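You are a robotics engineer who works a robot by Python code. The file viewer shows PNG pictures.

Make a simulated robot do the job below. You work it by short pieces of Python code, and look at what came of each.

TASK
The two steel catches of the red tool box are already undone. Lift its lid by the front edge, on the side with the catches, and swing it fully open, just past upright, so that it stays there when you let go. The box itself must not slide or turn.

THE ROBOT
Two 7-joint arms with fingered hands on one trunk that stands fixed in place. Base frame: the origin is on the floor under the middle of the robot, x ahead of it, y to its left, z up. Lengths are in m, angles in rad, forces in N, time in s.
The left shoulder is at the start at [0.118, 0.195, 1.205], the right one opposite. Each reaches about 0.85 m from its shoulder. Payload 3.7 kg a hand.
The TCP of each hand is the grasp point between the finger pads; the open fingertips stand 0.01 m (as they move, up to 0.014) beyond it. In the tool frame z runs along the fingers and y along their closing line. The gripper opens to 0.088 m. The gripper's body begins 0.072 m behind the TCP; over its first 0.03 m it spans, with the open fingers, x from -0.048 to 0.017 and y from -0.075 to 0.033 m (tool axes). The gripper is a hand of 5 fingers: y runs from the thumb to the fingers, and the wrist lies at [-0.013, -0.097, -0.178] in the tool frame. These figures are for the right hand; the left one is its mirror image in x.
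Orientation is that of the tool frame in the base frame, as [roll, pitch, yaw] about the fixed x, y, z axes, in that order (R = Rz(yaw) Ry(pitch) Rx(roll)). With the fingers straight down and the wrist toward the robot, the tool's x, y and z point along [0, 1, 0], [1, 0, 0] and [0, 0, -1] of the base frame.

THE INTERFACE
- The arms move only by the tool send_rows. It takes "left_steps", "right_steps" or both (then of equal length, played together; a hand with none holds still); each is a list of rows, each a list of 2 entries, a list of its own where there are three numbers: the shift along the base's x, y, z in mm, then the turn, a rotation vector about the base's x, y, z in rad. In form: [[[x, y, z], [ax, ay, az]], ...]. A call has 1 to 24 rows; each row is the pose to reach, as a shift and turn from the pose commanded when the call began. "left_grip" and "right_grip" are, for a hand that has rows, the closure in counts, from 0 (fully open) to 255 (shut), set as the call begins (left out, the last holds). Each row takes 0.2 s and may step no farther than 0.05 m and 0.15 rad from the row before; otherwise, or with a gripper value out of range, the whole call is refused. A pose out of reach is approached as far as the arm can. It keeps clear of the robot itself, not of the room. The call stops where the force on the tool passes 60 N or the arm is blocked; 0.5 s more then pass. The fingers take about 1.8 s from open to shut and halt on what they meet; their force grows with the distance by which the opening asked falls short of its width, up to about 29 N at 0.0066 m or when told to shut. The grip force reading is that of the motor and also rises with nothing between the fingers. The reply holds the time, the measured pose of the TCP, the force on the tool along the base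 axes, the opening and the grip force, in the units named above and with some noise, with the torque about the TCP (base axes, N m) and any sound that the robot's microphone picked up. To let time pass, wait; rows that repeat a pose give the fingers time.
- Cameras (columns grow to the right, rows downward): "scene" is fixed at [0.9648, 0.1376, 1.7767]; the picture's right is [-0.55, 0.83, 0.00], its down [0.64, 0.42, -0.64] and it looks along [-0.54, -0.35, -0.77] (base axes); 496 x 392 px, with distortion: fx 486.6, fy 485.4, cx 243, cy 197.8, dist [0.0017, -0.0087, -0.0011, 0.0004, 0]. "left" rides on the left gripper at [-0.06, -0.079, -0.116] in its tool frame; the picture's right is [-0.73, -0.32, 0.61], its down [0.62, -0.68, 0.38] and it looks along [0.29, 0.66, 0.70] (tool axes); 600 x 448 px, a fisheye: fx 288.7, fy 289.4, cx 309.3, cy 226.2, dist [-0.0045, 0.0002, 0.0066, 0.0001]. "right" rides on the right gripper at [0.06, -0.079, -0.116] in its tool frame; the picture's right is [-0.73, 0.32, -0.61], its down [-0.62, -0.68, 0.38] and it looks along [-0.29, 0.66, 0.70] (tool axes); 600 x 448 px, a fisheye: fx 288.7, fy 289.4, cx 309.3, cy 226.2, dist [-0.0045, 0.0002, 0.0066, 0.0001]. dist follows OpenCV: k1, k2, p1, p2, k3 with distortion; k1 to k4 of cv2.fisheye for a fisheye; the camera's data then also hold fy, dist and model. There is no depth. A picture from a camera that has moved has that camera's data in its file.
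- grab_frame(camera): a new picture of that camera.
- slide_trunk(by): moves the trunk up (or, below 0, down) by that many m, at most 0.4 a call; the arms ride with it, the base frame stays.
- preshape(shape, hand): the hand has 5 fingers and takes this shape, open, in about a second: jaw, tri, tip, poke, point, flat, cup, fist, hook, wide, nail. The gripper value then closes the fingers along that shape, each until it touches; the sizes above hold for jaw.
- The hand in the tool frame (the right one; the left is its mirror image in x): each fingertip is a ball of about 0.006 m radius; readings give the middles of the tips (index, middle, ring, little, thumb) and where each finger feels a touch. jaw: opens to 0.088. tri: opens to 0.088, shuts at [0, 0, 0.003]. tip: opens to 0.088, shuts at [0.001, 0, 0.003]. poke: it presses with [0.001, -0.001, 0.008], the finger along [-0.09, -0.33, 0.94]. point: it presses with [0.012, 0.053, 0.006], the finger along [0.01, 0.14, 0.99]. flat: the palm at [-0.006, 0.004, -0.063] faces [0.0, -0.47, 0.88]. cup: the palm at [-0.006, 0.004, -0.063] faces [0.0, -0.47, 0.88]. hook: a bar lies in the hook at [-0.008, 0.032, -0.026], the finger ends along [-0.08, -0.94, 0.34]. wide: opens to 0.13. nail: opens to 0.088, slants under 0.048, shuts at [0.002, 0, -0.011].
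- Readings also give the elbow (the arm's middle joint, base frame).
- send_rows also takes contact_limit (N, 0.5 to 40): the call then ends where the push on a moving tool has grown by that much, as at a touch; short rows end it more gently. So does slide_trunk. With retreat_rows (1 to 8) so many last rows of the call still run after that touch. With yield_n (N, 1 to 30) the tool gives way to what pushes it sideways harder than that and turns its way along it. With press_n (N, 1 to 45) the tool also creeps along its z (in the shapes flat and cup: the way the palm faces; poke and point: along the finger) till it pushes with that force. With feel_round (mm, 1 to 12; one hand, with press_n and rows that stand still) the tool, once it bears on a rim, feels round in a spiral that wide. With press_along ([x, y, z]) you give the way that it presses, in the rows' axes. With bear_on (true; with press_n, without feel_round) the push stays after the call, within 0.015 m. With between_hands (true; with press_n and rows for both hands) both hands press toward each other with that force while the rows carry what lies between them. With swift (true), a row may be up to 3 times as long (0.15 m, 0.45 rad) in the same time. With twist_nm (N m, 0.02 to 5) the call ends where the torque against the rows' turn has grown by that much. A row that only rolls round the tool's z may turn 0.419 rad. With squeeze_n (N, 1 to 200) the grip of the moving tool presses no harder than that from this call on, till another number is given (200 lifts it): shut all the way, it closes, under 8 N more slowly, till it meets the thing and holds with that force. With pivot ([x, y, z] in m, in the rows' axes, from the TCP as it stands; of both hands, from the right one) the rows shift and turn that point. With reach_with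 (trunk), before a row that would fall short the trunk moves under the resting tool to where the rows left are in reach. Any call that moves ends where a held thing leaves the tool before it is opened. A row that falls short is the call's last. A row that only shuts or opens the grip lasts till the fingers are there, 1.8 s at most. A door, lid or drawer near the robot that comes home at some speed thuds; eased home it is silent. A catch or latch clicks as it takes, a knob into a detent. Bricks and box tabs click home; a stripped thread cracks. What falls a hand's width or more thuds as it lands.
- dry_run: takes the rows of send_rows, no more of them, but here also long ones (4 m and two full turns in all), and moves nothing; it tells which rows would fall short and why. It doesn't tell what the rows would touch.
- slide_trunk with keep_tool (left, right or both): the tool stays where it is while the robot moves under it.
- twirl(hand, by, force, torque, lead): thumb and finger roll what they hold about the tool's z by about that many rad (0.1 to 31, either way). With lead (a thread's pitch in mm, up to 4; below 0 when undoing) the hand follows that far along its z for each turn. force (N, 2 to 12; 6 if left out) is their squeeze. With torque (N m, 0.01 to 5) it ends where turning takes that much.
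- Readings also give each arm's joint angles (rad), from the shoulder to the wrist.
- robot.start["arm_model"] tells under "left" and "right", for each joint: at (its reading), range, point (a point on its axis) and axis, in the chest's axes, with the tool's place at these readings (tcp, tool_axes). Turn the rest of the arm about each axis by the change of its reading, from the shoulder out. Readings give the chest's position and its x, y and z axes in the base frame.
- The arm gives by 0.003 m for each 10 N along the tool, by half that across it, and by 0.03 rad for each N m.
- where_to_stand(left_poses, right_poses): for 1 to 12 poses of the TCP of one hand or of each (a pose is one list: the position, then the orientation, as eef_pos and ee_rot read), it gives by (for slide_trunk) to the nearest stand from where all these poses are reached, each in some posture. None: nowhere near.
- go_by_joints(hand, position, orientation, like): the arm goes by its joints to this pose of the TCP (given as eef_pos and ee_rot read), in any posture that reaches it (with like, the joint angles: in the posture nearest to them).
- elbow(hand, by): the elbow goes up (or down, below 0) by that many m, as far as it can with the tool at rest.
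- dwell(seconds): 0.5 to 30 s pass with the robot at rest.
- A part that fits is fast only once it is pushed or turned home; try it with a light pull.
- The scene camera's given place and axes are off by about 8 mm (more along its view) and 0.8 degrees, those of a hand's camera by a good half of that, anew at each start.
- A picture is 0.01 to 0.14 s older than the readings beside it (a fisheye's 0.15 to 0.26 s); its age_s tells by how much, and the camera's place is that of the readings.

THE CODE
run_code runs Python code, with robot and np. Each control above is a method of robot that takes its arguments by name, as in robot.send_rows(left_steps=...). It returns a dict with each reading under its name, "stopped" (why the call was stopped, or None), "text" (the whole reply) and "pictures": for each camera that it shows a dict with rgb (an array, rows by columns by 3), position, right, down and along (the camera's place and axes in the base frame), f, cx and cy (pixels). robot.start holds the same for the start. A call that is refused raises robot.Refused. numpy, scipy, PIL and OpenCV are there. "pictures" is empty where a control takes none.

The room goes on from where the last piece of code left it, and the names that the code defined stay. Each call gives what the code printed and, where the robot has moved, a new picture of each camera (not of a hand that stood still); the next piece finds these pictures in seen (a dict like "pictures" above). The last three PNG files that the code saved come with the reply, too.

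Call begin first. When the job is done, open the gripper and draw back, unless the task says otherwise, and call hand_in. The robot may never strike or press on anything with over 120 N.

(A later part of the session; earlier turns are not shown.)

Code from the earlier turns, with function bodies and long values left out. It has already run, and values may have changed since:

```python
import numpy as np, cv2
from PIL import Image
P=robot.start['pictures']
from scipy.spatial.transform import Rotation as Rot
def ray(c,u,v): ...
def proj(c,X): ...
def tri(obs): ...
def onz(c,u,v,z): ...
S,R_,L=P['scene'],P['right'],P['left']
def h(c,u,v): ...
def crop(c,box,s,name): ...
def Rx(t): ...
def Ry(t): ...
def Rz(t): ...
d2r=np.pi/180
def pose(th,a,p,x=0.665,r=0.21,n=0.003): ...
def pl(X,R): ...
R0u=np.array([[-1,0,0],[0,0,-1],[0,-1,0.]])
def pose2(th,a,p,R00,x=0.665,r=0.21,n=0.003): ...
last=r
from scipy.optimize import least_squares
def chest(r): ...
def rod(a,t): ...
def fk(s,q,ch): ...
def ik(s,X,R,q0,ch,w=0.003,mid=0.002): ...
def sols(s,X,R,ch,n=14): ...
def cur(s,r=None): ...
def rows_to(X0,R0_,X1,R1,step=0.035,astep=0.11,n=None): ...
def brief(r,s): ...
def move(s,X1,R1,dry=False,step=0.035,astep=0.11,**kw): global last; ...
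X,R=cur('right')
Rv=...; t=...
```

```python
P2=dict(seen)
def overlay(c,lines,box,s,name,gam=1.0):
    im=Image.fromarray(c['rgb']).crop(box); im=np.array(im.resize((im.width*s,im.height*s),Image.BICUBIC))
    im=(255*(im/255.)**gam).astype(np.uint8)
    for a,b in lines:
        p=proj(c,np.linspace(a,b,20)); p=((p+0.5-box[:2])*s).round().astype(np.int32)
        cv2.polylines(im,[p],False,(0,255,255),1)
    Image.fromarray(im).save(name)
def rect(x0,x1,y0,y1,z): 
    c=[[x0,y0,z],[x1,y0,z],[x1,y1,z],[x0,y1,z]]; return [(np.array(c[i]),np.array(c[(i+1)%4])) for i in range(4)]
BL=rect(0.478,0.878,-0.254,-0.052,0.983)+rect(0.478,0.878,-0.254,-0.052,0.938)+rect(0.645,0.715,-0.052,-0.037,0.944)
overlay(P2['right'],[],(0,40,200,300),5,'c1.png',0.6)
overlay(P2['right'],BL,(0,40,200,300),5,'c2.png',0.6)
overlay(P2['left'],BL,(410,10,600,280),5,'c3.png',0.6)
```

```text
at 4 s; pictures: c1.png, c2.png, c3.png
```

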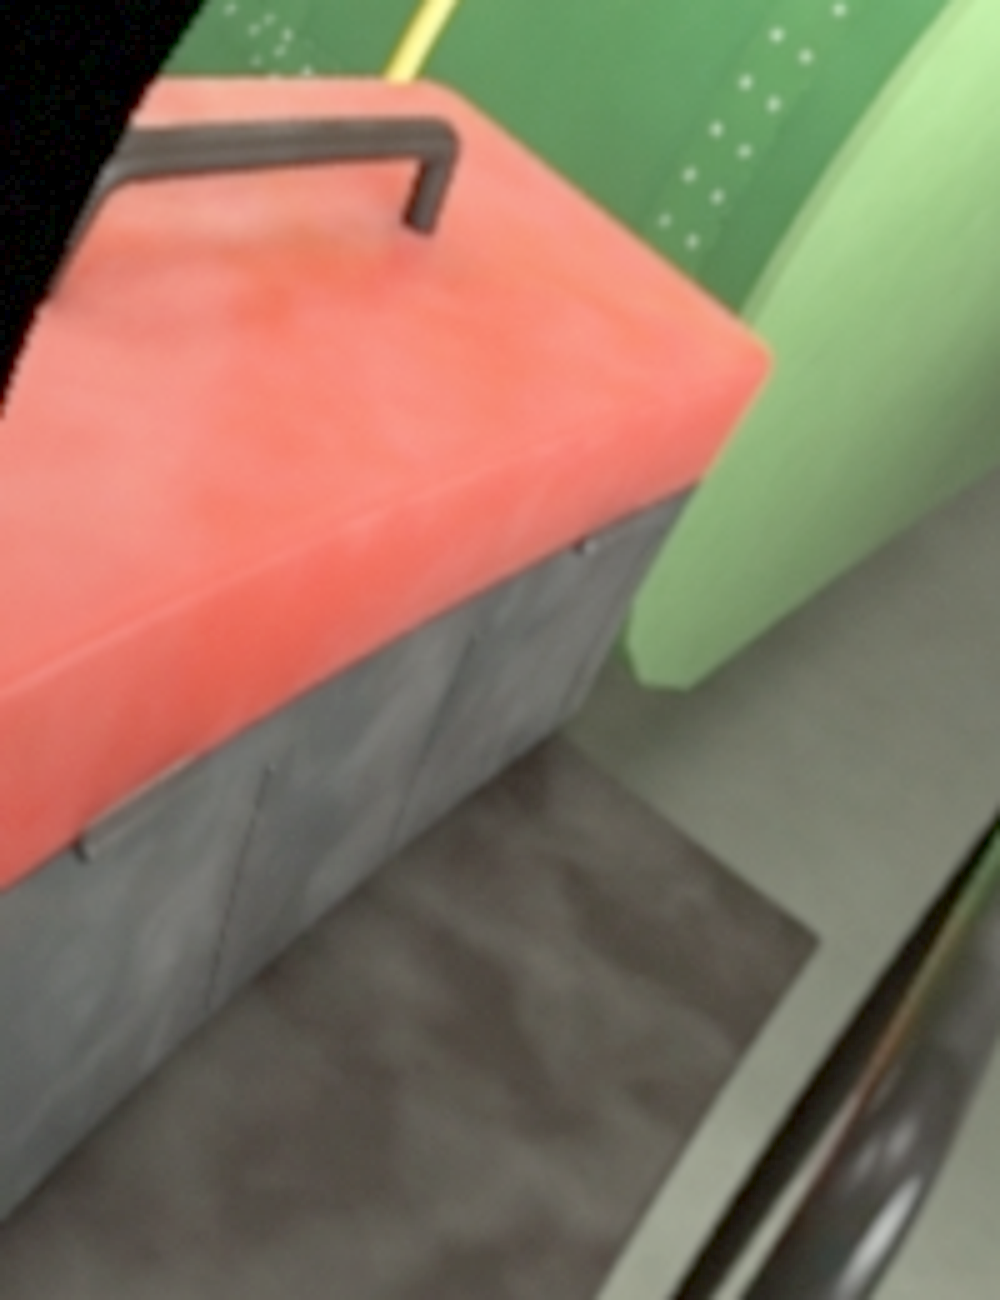

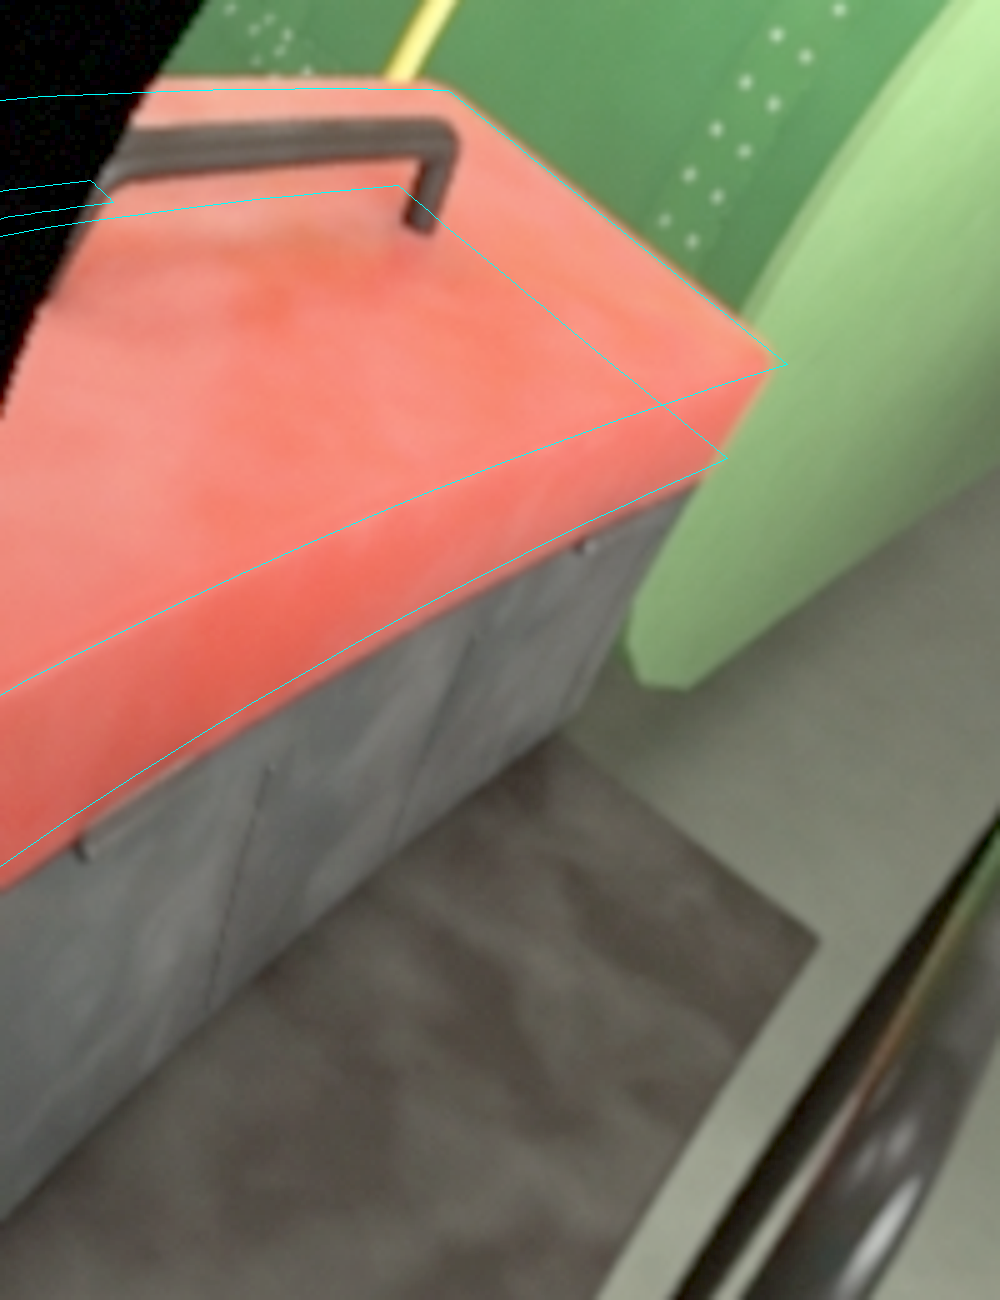

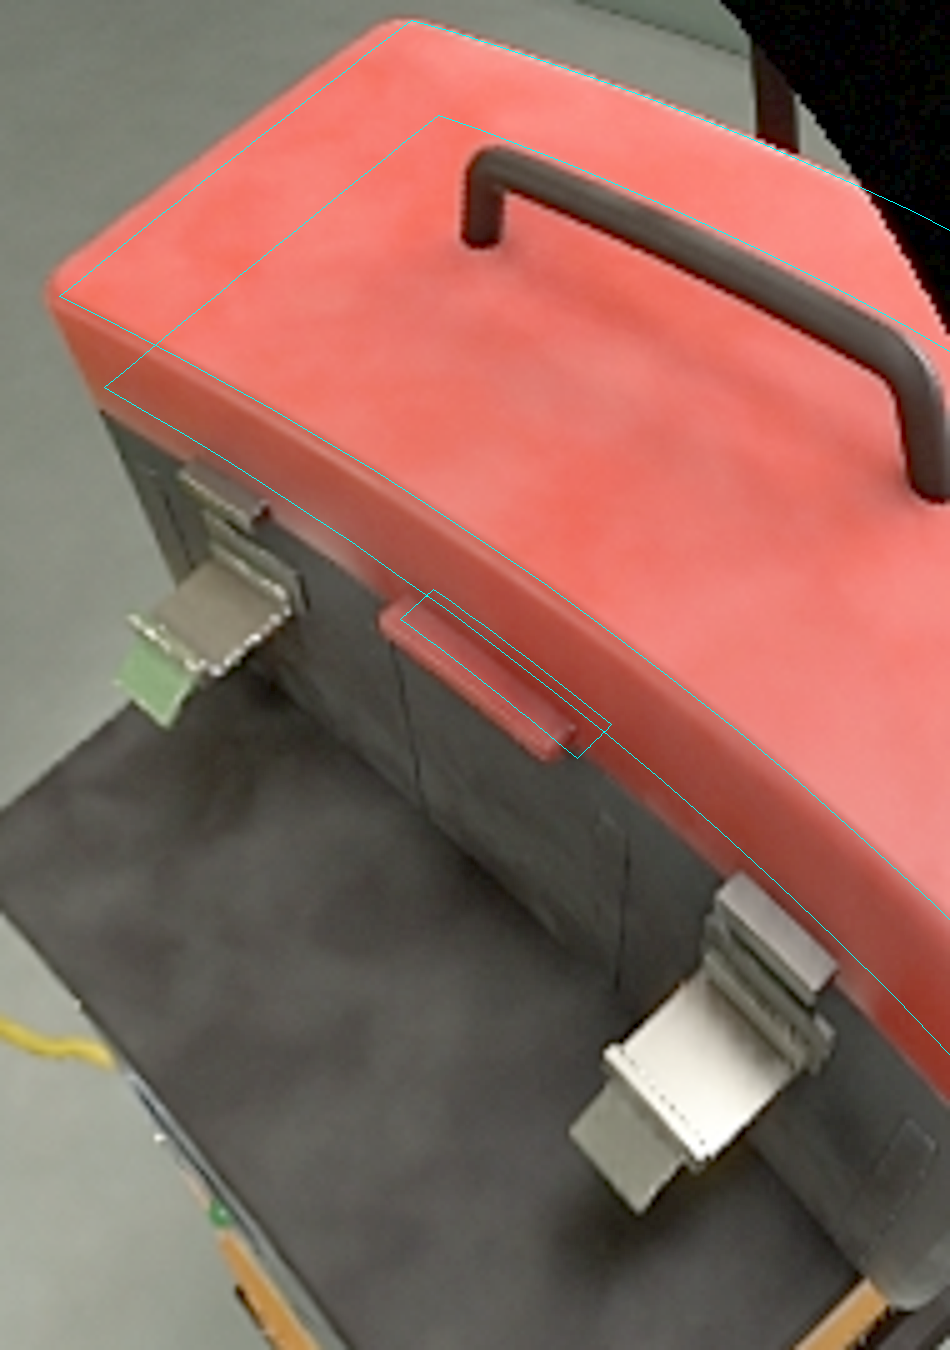

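```python
Rd=np.array([[0,1,0],[1,0,0],[0,0,-1.]])
X,R=cur('left')
for Xt,Rv in (([0.72,0.10,1.03],Rz(-1.15)@Ry(-0.7)@Rd),([0.70,0.12,1.05],Rz(-0.9)@Ry(-0.6)@Rd)):
    t=robot.dry_run(left_steps=rows_to(X,R,np.array(Xt),Rv))['text']; print(t)
    if 'fall short' not in t:
        move('left',Xt,Rv); break
```

```text
left hand would fall short: row 10, 11, 12, 13 (row 10: joint 7 at its end (1 is at the shoulder); short by 0.008 m and 0.052 rad; another posture of the arm reaches the last pose; with reach_with the robot looks for a place from which the rows are in reach)
left fingertips at the last pose, as now bent (base frame): [[0.731, 0.063, 1.061], [0.745, 0.067, 1.06], [0.757, 0.074, 1.063], [0.764, 0.091, 1.074], [0.705, 0.134, 0.997]]
left hand would fall short: row 10 (row 10: joint 7 at its end (1 is at the shoulder); short by 0.014 m and 0.087 rad; another posture of the arm reaches the last pose; with reach_with the robot looks for a place from which the rows are in reach)
left fingertips at the last pose, as now bent (base frame): [[0.722, 0.084, 1.076], [0.734, 0.092, 1.076], [0.744, 0.102, 1.079], [0.747, 0.118, 1.091], [0.675, 0.152, 1.021]]
at 4 s; pictures: scene
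```

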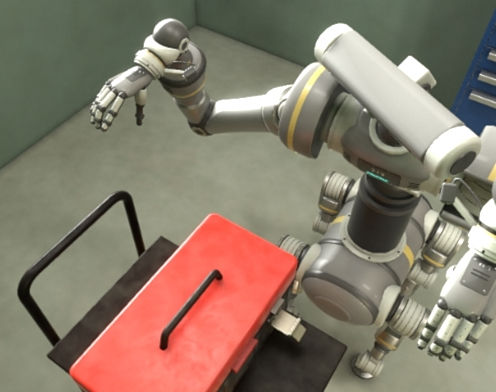

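```python
X,R=cur('left')
for Xt,Rv in (([0.72,0.08,1.02],Rz(-0.85)@Ry(-0.35)@Rd),([0.72,0.08,1.02],Rz(-0.7)@Ry(-0.35)@Rd),([0.72,0.08,1.03],Rz(-0.55)@Ry(-0.3)@Rd)):
    t=robot.dry_run(left_steps=rows_to(X,R,np.array(Xt),Rv))['text']; print(t)
    if 'fall short' not in t:
        move('left',Xt,Rv); break
```

```text
every row is in reach
left fingertips at the last pose, as now bent (base frame): [[0.747, 0.042, 1.035], [0.759, 0.05, 1.035], [0.768, 0.06, 1.038], [0.773, 0.074, 1.052], [0.689, 0.115, 1.002]]
left pos [0.7204 0.0794 1.0203] rot [2.789, -0.004, 0.721] F [-0.2, 0.0, -0.1] w 0.0876 gf 0.0 q [1.826, 0.826, -1.014, 1.869, -1.799, 0.956, -3.005] elb [0.4412, 0.4228, 1.0458] stop None
at 6 s; pictures: scene, left
```

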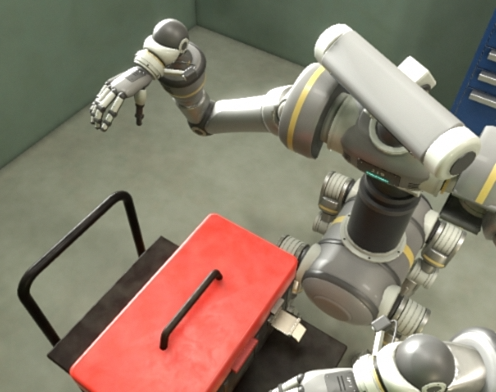

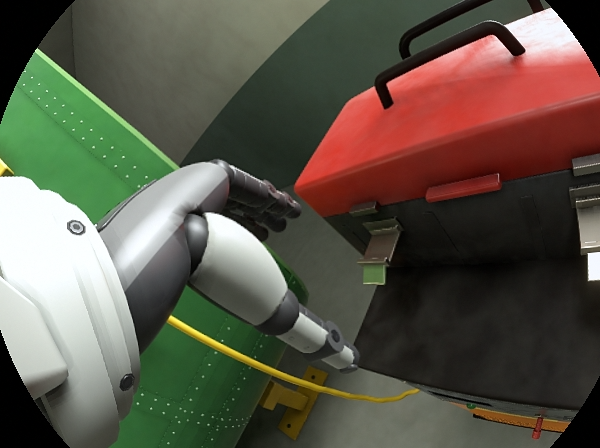

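```python
P3=dict(seen)
print(P3['left']['position'])
overlay(P3['left'],[],(410,150,600,300),6,'c1.png',0.6)
overlay(P3['left'],BL,(280,0,600,300),4,'c2.png',0.6)
overlay(P2['left'],[],(475,115,595,260),8,'c3.png',0.6)
```

```text
[0.6008 0.1244 1.104 ]
at 6 s; pictures: c1.png, c2.png, c3.png
```

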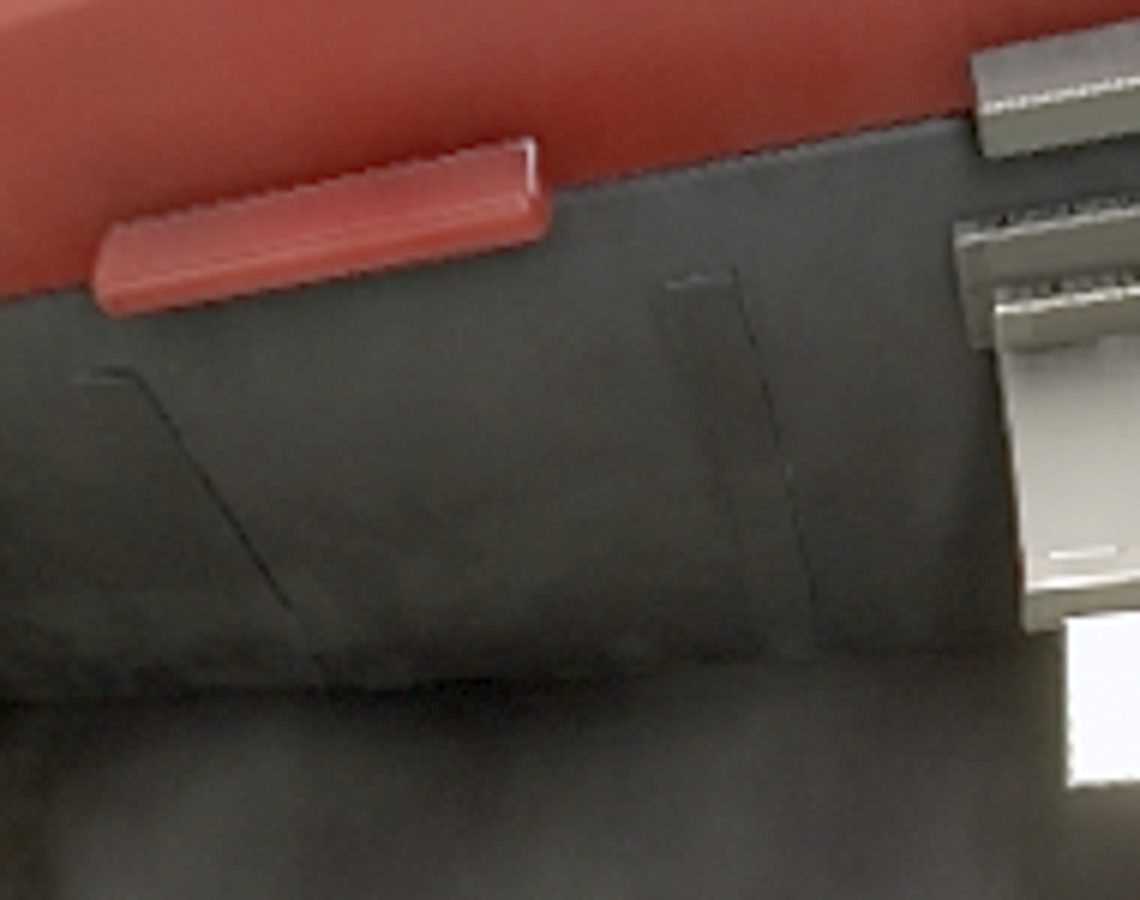

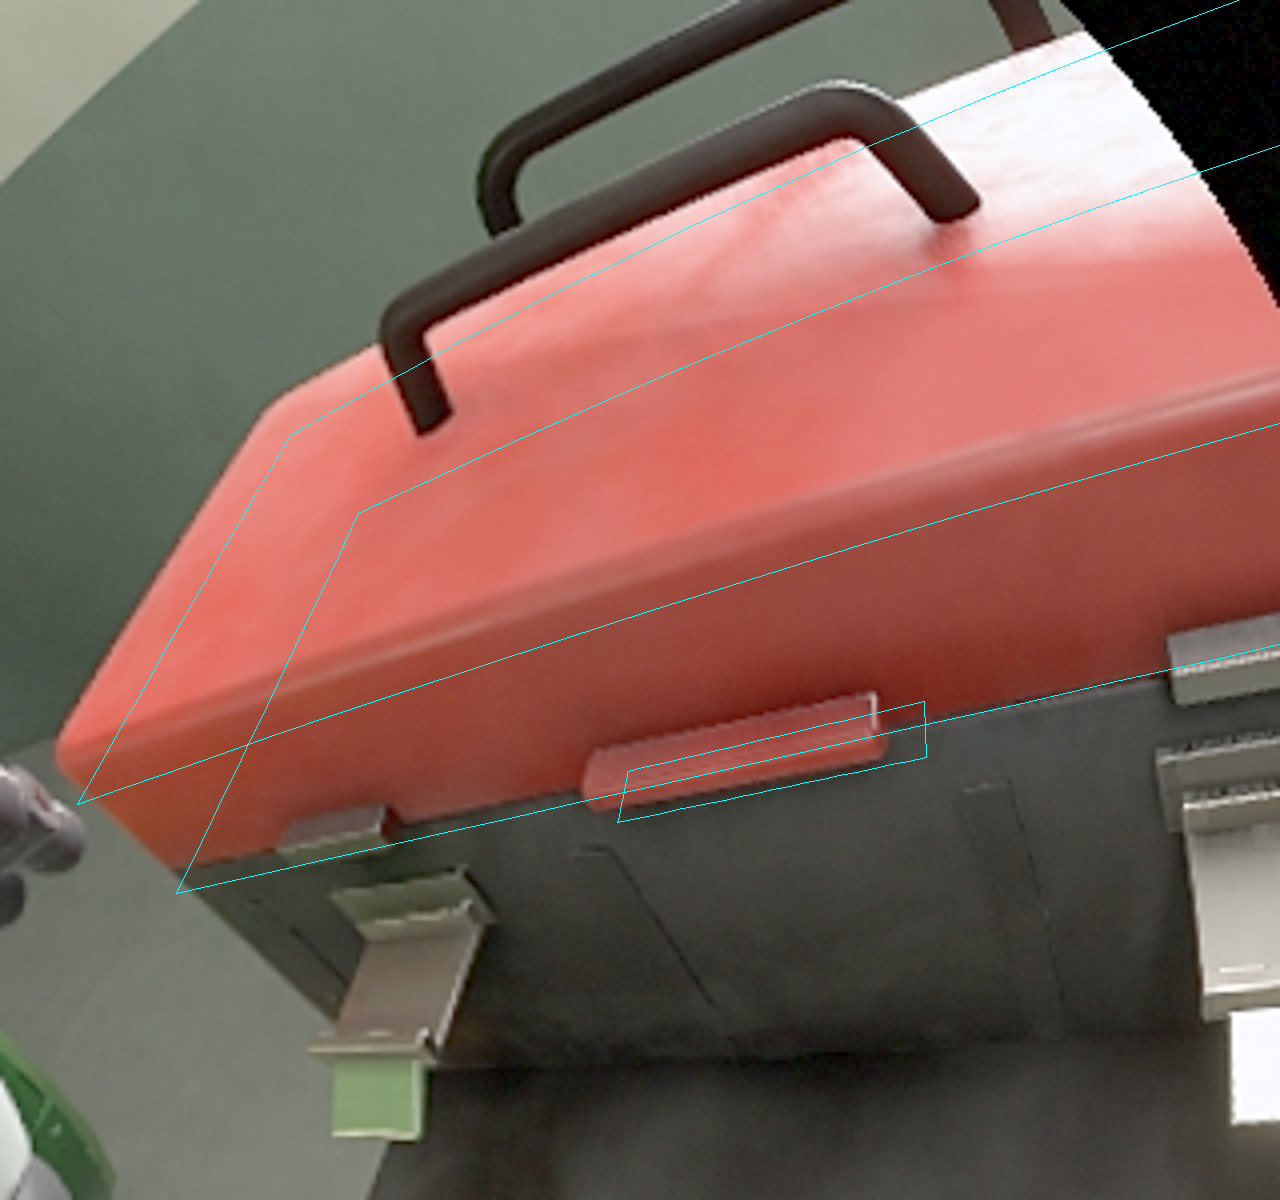

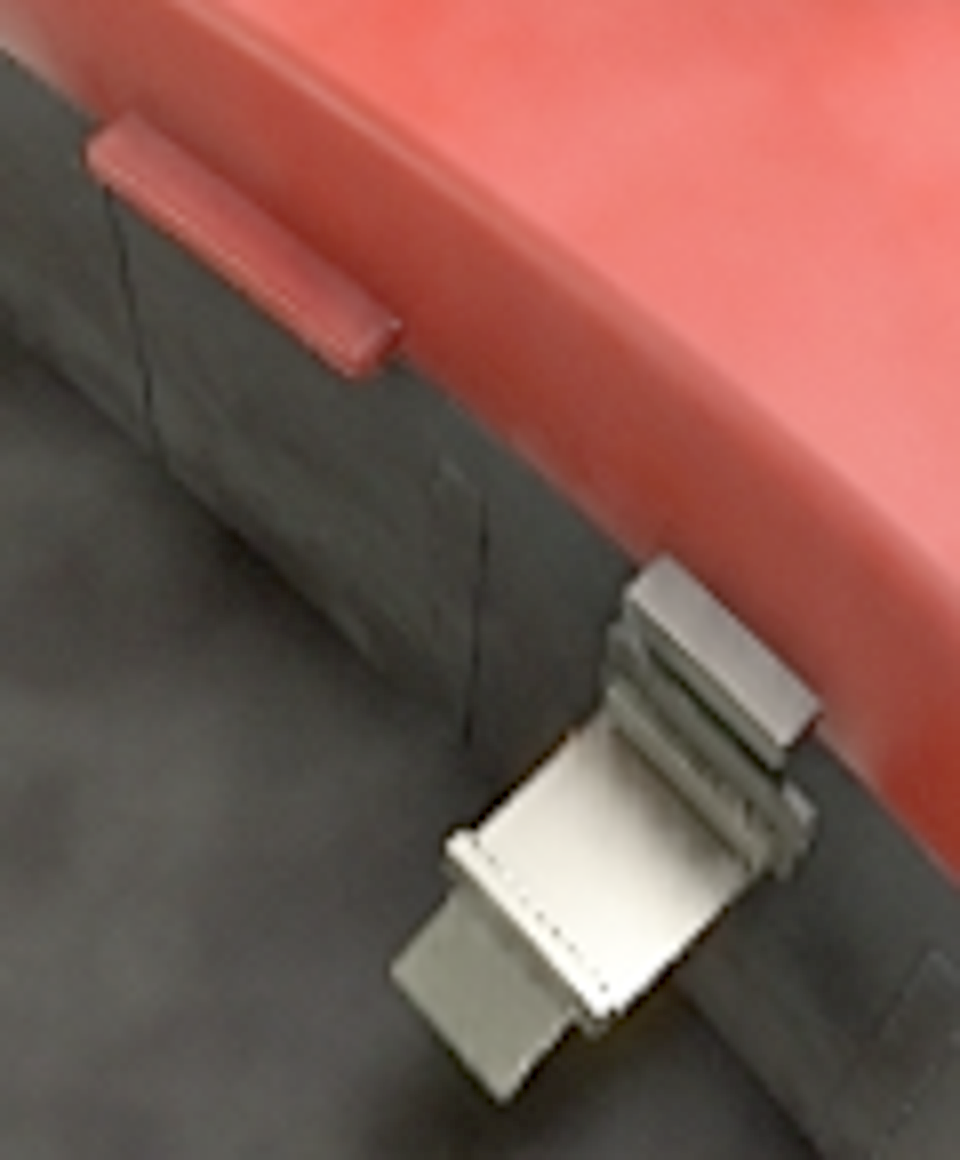

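```python
def cp(box,s): return lambda u,v:(box[0]+u/s-.5,box[1]+v/s-.5)
a3=cp((410,150),6);b3=cp((280,0),4);a2=cp((475,115),8);b2=cp((410,10),5);r2=cp((0,40),5);r0=cp((60,90),4);s0=cp((180,230),6);l0=cp((410,40),5);x2=cp((0,0),2)
L3,L2,L0=('left',P3['left']),('left',P2['left']),('left',P['left']);R2,Rs=('right',P2['right']),('right',P['right']);Sc=('scene',P['scene'])
OB={'T1':[(L3,a3(530,140)),(L2,a2(400,322)),(Sc,s0(442,645)),(L0,l0(581,760))],
'T2':[(L3,a3(115,224)),(L2,a2(133,112)),(L0,l0(442,633))],
'T3':[(L3,a3(531,195)),(L2,a2(358,362)),(Sc,s0(467,658))],
'T4':[(L3,a3(100,272)),(L2,a2(88,150)),(Sc,s0(335,855))],
'K1':[(L3,a3(972,56)),(L2,a2(665,556)),(Sc,s0(545,487)),(L0,l0(711,890))],
'K2':[(L3,a3(978,106)),(L2,a2(625,600)),(Sc,s0(568,505))],
'C1':[(L3,a3(1025,597)),(L2,a2(450,845)),(Sc,s0(655,628)),(Rs,r0(247,345)),(L0,l0(595,1030))],
'C2':[(L3,a3(1070,785)),(L2,a2(392,970)),(Sc,s0(712,672)),(L0,l0(565,1092)),(Rs,r0(218,345))],
'hf':[(L3,b3(433,420)),(L2,b2(481,238)),(R2,r2(417,226)),(Sc,x2(327,692)),(L0,l0(525,312))],
'hn':[(L3,b3(958,205)),(L2,b2(935,488)),(Rs,r0(522,435)),(Sc,s0(238,285)),(L0,l0(888,575))],
'cFR':[(R2,r2(820,940)),(Rs,r0(913,543)),(Sc,x2(96,712))],
'cFL':[(Rs,r0(405,112)),(L0,l0(36,815))],
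}
names=['left','right','scene']
def adj(n,c,e):
    i=names.index(n);d=e[6*i:6*i+6];A=np.stack([c['right'],c['down'],c['along']],1)
    A2=A@Rot.from_rotvec(d[3:]).as_matrix();c2=dict(c);c2['position']=c['position']+A@d[:3];c2['right'],c2['down'],c2['along']=A2.T;return c2
def BA(OB):
    ks=list(OB);x0=np.r_[np.zeros(18),np.concatenate([tri([(c[1],*p) for c,p in OB[k]])[0] for k in ks])]
    sg=np.r_[[.003]*3,[.005]*3,[.003]*3,[.005]*3,[.005,.005,.008],[.009]*3]
    def f(x):
        r=[x[:18]/sg]
        for j,k in enumerate(ks):
            for c,p in OB[k]: r.append((proj(adj(c[0],c[1],x),x[18+3*j:21+3*j])[0]-p)/0.8)
        return np.concatenate(r)
    o=least_squares(f,x0,loss='soft_l1',f_scale=2)
    print('rms',np.sqrt(np.mean(o.fun[18:]**2))*.8);print(o.x[:18].reshape(3,6))
    return o.x[:18],{k:o.x[18+3*j:21+3*j] for j,k in enumerate(ks)}
E,PT=BA(OB)
for k in PT: print(k,PT[k])
def onpl(c,p,ax,val):
    o,d=ray(c,*p);return o+d*(val-o[ax])/d[ax]
c3=adj(*L3,E);cr=adj(*R2,E)
yw=PT['T1'][1]
print('lid bottom',onpl(c3,a3(600,182),1,yw),onpl(c3,a3(900,125),1,yw),onpl(c3,a3(50,292),1,yw),'tab bottom',onpl(c3,a3(530,240),1,PT['T3'][1]))
yb=2*PT['hn'][1]-yw
print('yb',yb,'hinge',onpl(cr,r2(85,850),1,yb-.001),onpl(cr,r2(583,546),1,yb-.001),'lid edge',onpl(cr,r2(400,635),1,yb))
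```

```text
rms 0.6008639845107367
[[ 0.0056  0.0031 -0.0068  0.0049  0.0026 -0.0085]
 [ 0.0034 -0.0023 -0.0004 -0.0019  0.0082  0.0036]
 [ 0.0002 -0.0014  0.0095 -0.0028  0.0045  0.003 ]]
T1 [ 0.6446 -0.0492  0.9486]
T2 [ 0.7086 -0.0484  0.9525]
T3 [ 0.6447 -0.0391  0.9486]
T4 [ 0.7118 -0.041   0.9491]
K1 [ 0.5836 -0.0504  0.9447]
K2 [ 0.5845 -0.0406  0.9454]
C1 [ 0.5875 -0.0034  0.9018]
C2 [0.5827 0.0147 0.8868]
hf [ 0.7564 -0.1548  0.9943]
hn [ 0.5969 -0.1531  0.9932]
cFR [ 0.8535 -0.4032  0.8126]
cFL [0.8573 0.0952 0.8067]
lid bottom [ 0.6379 -0.0492  0.9389] [ 0.5953 -0.0492  0.9372] [ 0.7262 -0.0492  0.9416] tab bottom [ 0.6475 -0.0391  0.941 ]
yb -0.25693929398923543 hinge [ 0.5509 -0.2579  0.9314] [ 0.7815 -0.2579  0.9312] lid edge [ 0.6749 -0.2569  0.9351]
at 6 s; pictures: none, as the robot has not moved
```

```python
X,R=cur('left')
for Xt,Rv in (([0.66,0.42,1.10],Rz(0.1)@R),([0.64,0.42,1.10],Rz(0.35)@R),([0.62,0.42,1.12],Rz(0.6)@R)):
    t=robot.dry_run(left_steps=rows_to(X,R,np.array(Xt),Rv))['text']; print(t[:150])
    if 'fall short' not in t:
        move('left',Xt,Rv); break
CH=chest(last);print(CH[0])
H=np.array([0,-0.258,0.934])
def dlid(p,th):
    q=(p-H)@Rx(th*d2r); lo=np.array([0.475,0,0]);hi=np.array([0.878,0.21,0.06])
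    return np.linalg.norm(np.maximum(0,np.maximum(lo-q,q-hi)),axis=-1)
def clear(q,th,ch):
    js=fk('right',q,ch)[2]; seg=np.r_[np.linspace(js[1],js[3],12),np.linspace(js[3],js[5],12)]
    return dlid(seg,th).min()
for a in (15,25,35):
  for p in (-10,0,8):
    q=np.array([2.4,-0.1,-2.1,1.4,-1.64,1.86,2.59]); es=[]
    for th in range(0,111,10):
        q,e,mg=ik('right',*pose2(th,a,p,R0u,x=0.668,r=0.217,n=0.011),q,CH)
        if th==0:q0=q.copy()
        es.append((round(e*1000),round(mg,2),round(clear(q,th,CH),2)))
    es=np.array(es);print(a,p,q0.round(2),'err',es[:,0].max(),'marg',es[:,1].min(),'clear',es[:,2])
```

```text
left hand would fall short: row 2, 3, 4, 5, 6, 7, 8, 9, 10, 11 (row 2: joint 7 at its end (1 is at the shoulder); short by 0.02 m and 0.017 rad; anoth
left hand would fall short: row 3, 4, 5, 6, 7, 8, 9, 10, 11 (row 3: joint 7 at its end (1 is at the shoulder); short by 0.009 m and 0.0 rad; another p
left hand would fall short: row 10, 11 (row 10: joint 7 at its end (1 is at the shoulder); short by 0.013 m and 0.017 rad; another posture of the arm 
[0.1867 0.0002 1.1101]
15 -10 [ 2.35 -0.21 -2.21  1.25 -1.64  1.99  2.6 ] err 0.0 marg 0.02 clear [0.11 0.12 0.13 0.14 0.14 0.14 0.14 0.14 0.14 0.13 0.13 0.13]
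15 0 [ 2.38 -0.14 -2.12  1.31 -1.6   1.9   2.61] err 0.0 marg 0.1 clear [0.12 0.13 0.14 0.14 0.15 0.15 0.15 0.14 0.14 0.14 0.13 0.13]
15 8 [ 2.4  -0.07 -2.06  1.35 -1.56  1.84  2.6 ] err 0.0 marg 0.17 clear [0.13 0.14 0.14 0.15 0.15 0.15 0.15 0.15 0.15 0.14 0.13 0.13]
25 -10 [ 2.39 -0.17 -2.2   1.42 -1.73  1.92  2.59] err 0.0 marg 0.09 clear [0.11 0.12 0.13 0.13 0.14 0.14 0.14 0.14 0.13 0.13 0.13 0.13]
25 0 [ 2.42 -0.09 -2.12  1.47 -1.68  1.84  2.57] err 0.0 marg 0.16 clear [0.12 0.13 0.14 0.14 0.14 0.14 0.14 0.14 0.14 0.14 0.14 0.13]
25 8 [ 2.42 -0.03 -2.05  1.49 -1.65  1.79  2.55] err 0.0 marg 0.22 clear [0.13 0.14 0.14 0.14 0.14 0.14 0.15 0.15 0.14 0.14 0.14 0.13]
35 -10 [ 2.43 -0.13 -2.19  1.59 -1.83  1.86  2.58] err 0.0 marg 0.15 clear [0.11 0.12 0.12 0.12 0.13 0.13 0.13 0.13 0.13 0.13 0.13 0.13]
35 0 [ 2.44 -0.05 -2.11  1.62 -1.78  1.78  2.53] err 0.0 marg 0.22 clear [0.12 0.12 0.13 0.13 0.13 0.13 0.13 0.13 0.14 0.14 0.14 0.14]
35 8 [ 2.45  0.02 -2.04  1.63 -1.73  1.73  2.49] err 0.0 marg 0.28 clear [0.13 0.13 0.13 0.14 0.14 0.14 0.14 0.14 0.14 0.14 0.14 0.14]
at 6 s; pictures: scene
```

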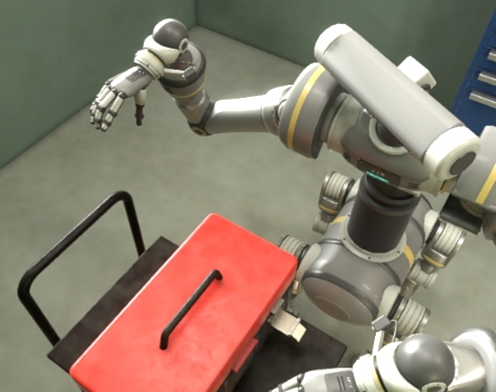

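```python
X,R=cur('left')
for Xt,Rv in (([0.62,0.42,1.14],Rz(0.75)@R),([0.62,0.42,1.16],Rz(0.95)@R),([0.62,0.42,1.18],Rz(1.2)@R)):
    t=robot.dry_run(left_steps=rows_to(X,R,np.array(Xt),Rv))['text']; print(t[:150])
    if 'fall short' not in t:
        move('left',Xt,Rv); break
CH=chest(last)
# candidate joint-space transfer for the right arm
qa=np.array(last['right_joint angles'])
Xs,Rs_=pose2(85,25,0,R0u,x=0.62,r=0.30,n=0.06)
qb,e,mg=ik('right',Xs,Rs_,np.array([2.1,1.1,-1.2,1.5,-0.8,1.3,1.8]),CH);print(Xs,qb,e,mg)
for s in np.linspace(0,1,11):
    X_,R_t,js=fk('right',qa+(qb-qa)*s,CH);print(round(s,1),X_.round(2),js[5].round(2),js[3].round(2))
```

```text
every row is in reach
left fingertips at the last pose, as now bent (base frame): [[0.666, 0.411, 1.155], [0.668, 0.425, 1.155], [0.669, 0.439, 1.157]
left pos [0.62   0.4192 1.1426] rot [2.791, -0.001, 1.473] F [0.0, -0.2, -0.3] w 0.0876 gf 0.1 q [1.861, 1.614, -0.745, 1.965, -1.62, 1.127, -2.831] elb [0.2162, 0.5271, 1.1165] stop None
[ 0.62   -0.2916  1.2381] [ 2.5612  1.0596 -1.1572  1.5251 -1.0729  1.7098  2.1418] 4.232137600073383e-05 0.2972865194268952
0.0 [ 0.47 -0.48  1.11] [ 0.3  -0.47  1.22] [ 0.2  -0.48  0.93]
0.1 [ 0.52 -0.43  1.12] [ 0.35 -0.48  1.22] [ 0.24 -0.48  0.93]
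0.2 [ 0.55 -0.39  1.14] [ 0.39 -0.47  1.23] [ 0.28 -0.48  0.94]
0.3 [ 0.58 -0.35  1.17] [ 0.43 -0.46  1.25] [ 0.32 -0.48  0.96]
0.4 [ 0.61 -0.32  1.2 ] [ 0.47 -0.44  1.27] [ 0.35 -0.48  0.99]
0.5 [ 0.63 -0.29  1.21] [ 0.5  -0.42  1.3 ] [ 0.37 -0.48  1.02]
0.6 [ 0.65 -0.28  1.22] [ 0.52 -0.4   1.32] [ 0.38 -0.47  1.06]
0.7 [ 0.65 -0.27  1.22] [ 0.54 -0.38  1.35] [ 0.39 -0.47  1.09]
0.8 [ 0.65 -0.27  1.23] [ 0.55 -0.37  1.37] [ 0.39 -0.47  1.13]
0.9 [ 0.64 -0.28  1.23] [ 0.56 -0.37  1.39] [ 0.38 -0.47  1.16]
1.0 [ 0.62 -0.29  1.24] [ 0.56 -0.37  1.41] [ 0.37 -0.47  1.19]
at 9 s; pictures: scene, left
```

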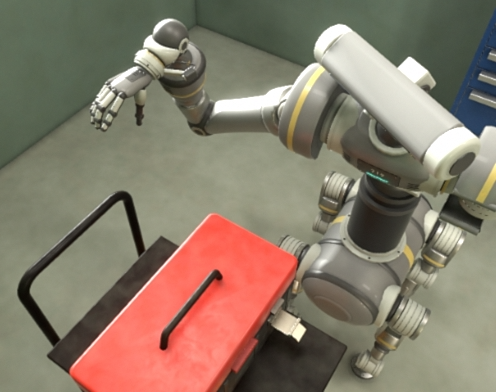

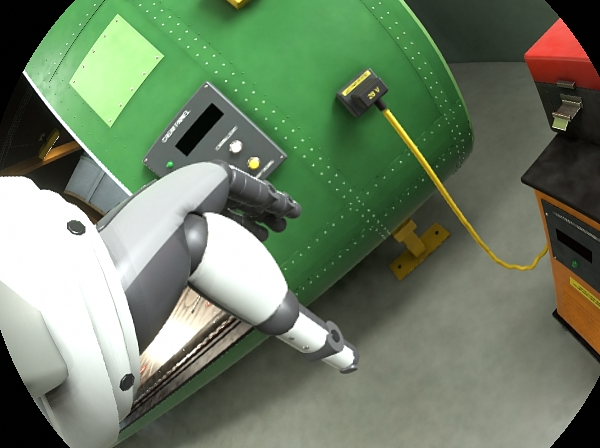

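```python
X,R=cur('right')
move('right',X+[0,0.04,0.13],R)
ps=pl(Xs,Rs_)
last=robot.go_by_joints(hand='right',position=ps[:3],orientation=ps[3:],like=list(map(float,qb)))
brief(last,'right')
```

```text
right pos [ 0.4747 -0.4392  1.237 ] rot [2.644, 0.001, 1.47] F [0.8, -0.3, 0.3] w 0.0877 gf 0.1 q [0.56, 1.388, 1.229, 2.145, -1.672, 1.723, -2.709] elb [0.2177, -0.5287, 1.0655] stop None
right pos [ 0.6198 -0.2903  1.2386] rot [-3.046, 0.432, -3.1] F [-0.7, -1.0, 0.0] w 0.0877 gf 0.1 q [2.595, 1.07, -1.222, 1.527, -1.051, 1.684, 2.126] elb [0.3639, -0.4742, 1.1938] stop None
at 16 s; pictures: scene, right
```

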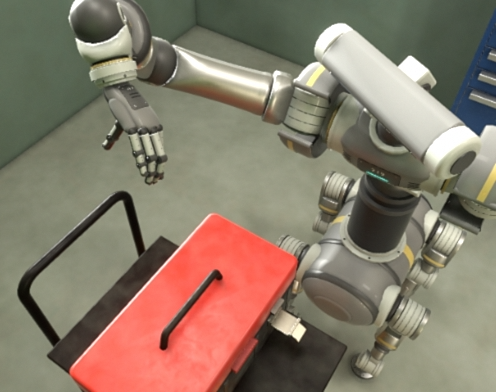

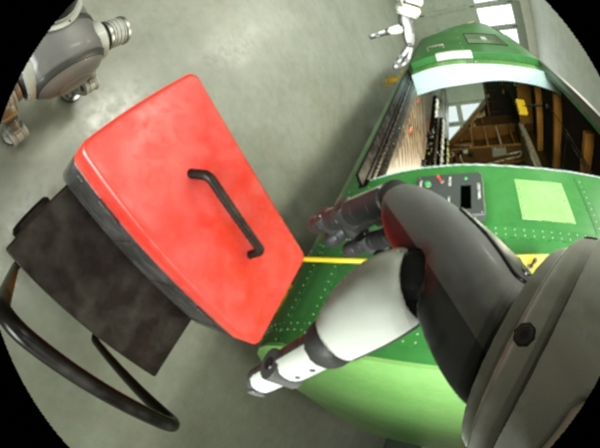

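```python
P4=dict(seen)
last=robot.preshape(shape='tri',hand='right');print(last['right_fingertips'])
Z=[[0,0,0],[0,0,0]]
for g in (170,200,225):
    last=robot.send_rows(right_steps=[Z],right_grip=g);print(g,last['right_width'],last['right_gripper_force'],last['right_fingertips'])
```

```text
[[0.0071, 0.0494, 0.0019], [-0.0066, 0.0504, 0.0031], [-0.0208, -0.006, -0.0426], [-0.0306, -0.0069, -0.0474], [0.0002, -0.0504, 0.0005]]
170 0.0278 0.1 [[0.0065, 0.0188, 0.0036], [-0.0068, 0.0199, 0.0023], [-0.0208, -0.0072, -0.0465], [-0.0303, -0.0064, -0.0529], [0.0002, -0.0185, 0.0022]]
200 0.0159 0.1 [[0.0072, 0.015, 0.0046], [-0.0065, 0.0156, 0.0032], [-0.021, -0.0056, -0.0463], [-0.0306, -0.0071, -0.0521], [0.0009, -0.015, 0.0028]]
225 0.0096 0.1 [[0.0066, 0.0114, 0.0033], [-0.0073, 0.0107, 0.0036], [-0.021, -0.0056, -0.0463], [-0.0305, -0.0067, -0.0522], [0.0007, -0.0119, 0.0017]]
at 21 s; pictures: scene, right
```

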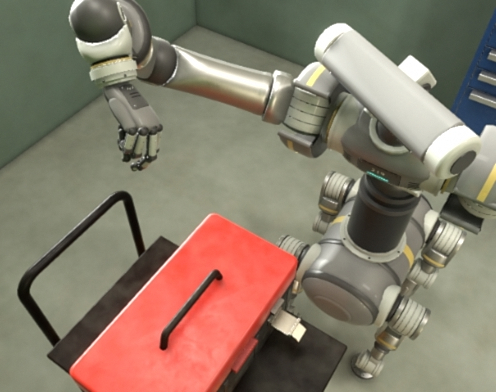

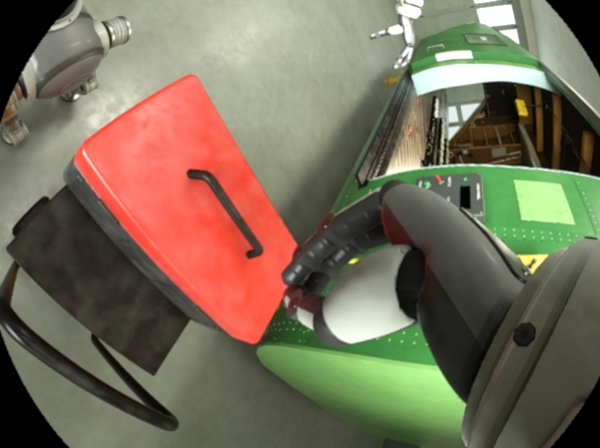

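```python
A_,P_=20,2
def path_rows(X0,R0_,poses):
    return [[list(map(float,(X-X0)*1000)),list(map(float,Rot.from_matrix(R@R0_.T).as_rotvec()))] for X,R in poses]
def gp(th,r=0.275,x=0.668,n=0.011): return pose2(th,A_,P_,R0u,x=x,r=r,n=n)
move('right',*gp(85),right_grip=165)
X,R=cur('right')
rows=path_rows(X,R,[gp(t) for t in np.arange(80,-1,-5)])
print(robot.dry_run(right_steps=rows)['text'])
rows=path_rows(X,R,[gp(t) for t in np.arange(80,39,-5)])
last=robot.send_rows(right_steps=rows);brief(last,'right');print(clear(np.array(last['right_joint angles']),40,chest(last)),last['chest position'])
```

```text
right pos [ 0.6706 -0.2458  1.2089] rot [-3.083, 0.347, -3.113] F [-1.3, -0.6, 0.6] w 0.0308 gf 0.1 q [2.513, 0.923, -1.26, 1.414, -1.068, 1.618, 2.143] elb [0.4061, -0.4437, 1.1963] stop None
every row is in reach
right fingertips at the last pose, as now bent (base frame): [[0.659, 0.012, 0.923], [0.673, 0.017, 0.923], [0.67, 0.067, 0.952], [0.676, 0.075, 0.953], [0.666, 0.014, 0.967]]
right pos [ 0.6666 -0.0524  1.1185] rot [-2.274, 0.216, -2.875] F [0.5, -0.1, 0.1] w 0.0308 gf 0.1 q [2.595, 0.305, -1.597, 1.508, -1.429, 1.766, 2.503] elb [0.492, -0.2653, 1.2491] stop None
0.15585094660868215 [0.1867, -0.0007, 1.1112]
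at 25 s; pictures: scene, right
```

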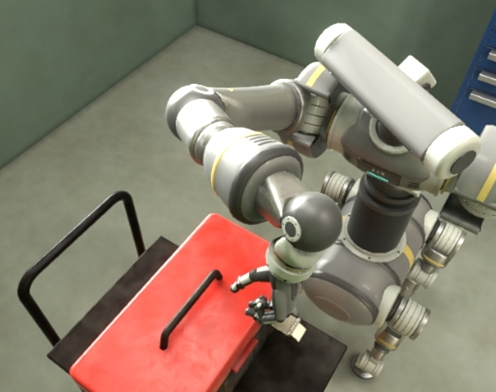

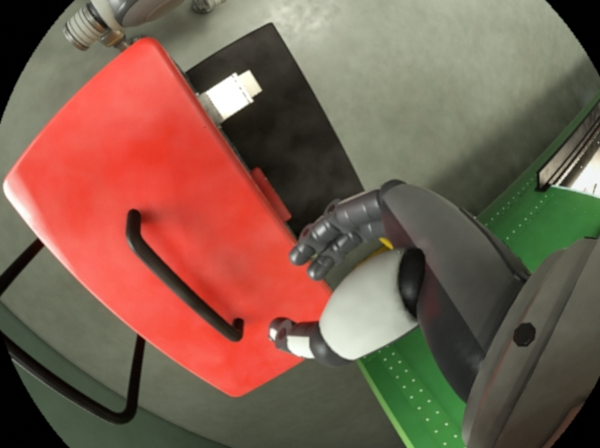

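```python
P5=dict(seen)
X,R=cur('right')
rows=path_rows(X,R,[gp(t) for t in np.arange(36,11,-4)])
last=robot.send_rows(right_steps=rows);brief(last,'right');print(clear(np.array(last['right_joint angles']),0,chest(last)),last['chest position'])
P6={'right':robot.grab_frame(camera='right')['pictures']['right']}
X,R=cur('right')
rows=path_rows(X,R,[gp(t,r=0.265) for t in (9,6,3,0)])
last=robot.send_rows(right_steps=rows,contact_limit=5);brief(last,'right');print(clear(np.array(last['right_joint angles']),0,chest(last)),last['chest position'])
```

```text
right pos [0.6667 0.0071 1.0035] rot [-1.808, 0.071, -2.789] F [0.2, 0.7, -0.4] w 0.0308 gf 0.0 q [2.419, -0.079, -1.831, 1.337, -1.644, 1.92, 2.55] elb [0.5222, -0.1417, 1.1883] stop None
0.17435236582900626 [0.1869, -0.0001, 1.1095]
right pos [0.6689 0.0064 0.9438] rot [-1.606, -0.001, -2.801] F [-0.1, -0.2, -1.1] w 0.0308 gf 0.1 q [2.264, -0.188, -1.936, 1.216, -1.78, 2.012, 2.529] elb [0.5241, -0.1063, 1.1322] stop None
0.1164006152212446 [0.1873, -0.0003, 1.1092]
at 30 s; pictures: scene, right
```

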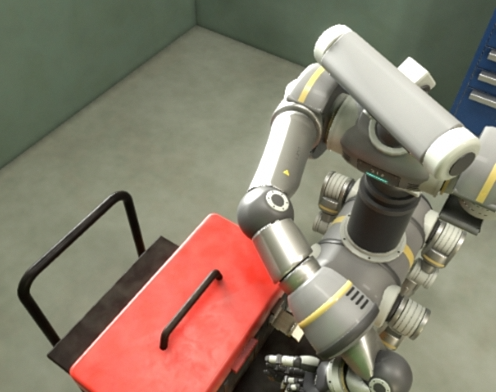

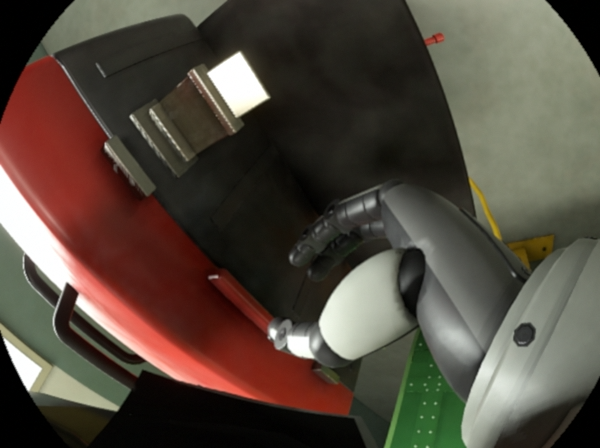

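```python
P7=dict(seen)
last=robot.elbow(hand='right',by=0.04);brief(last,'right');print(clear(np.array(last['right_joint angles']),0,chest(last)))
def tabl(x0=0.645,x1=0.712,y0=-0.050,y1=-0.039,z0=0.941,z1=0.949): return rect(x0,x1,y0,y1,z0)+rect(x0,x1,y0,y1,z1)
overlay(adj('right',P7['right'],E),tabl(),(90,50,350,400),4,'c1.png',0.6)
overlay(adj('right',P6['right'],E),[],(90,50,350,400),4,'c2.png',0.6)
overlay(adj('right',P5['right'],E),[],(110,50,330,360),4,'c3.png',0.6)
```

```text
right pos [0.6679 0.0059 0.9449] rot [-1.603, 0.0, -2.8] F [0.0, -0.5, 0.3] w 0.0308 gf 0.2 q [2.384, -0.25, -2.115, 1.213, -1.578, 1.868, 2.545] elb [0.5133, -0.0892, 1.1663] stop None
0.14075014629944024
at 31 s; pictures: scene, c1.png, c2.png, c3.png
```

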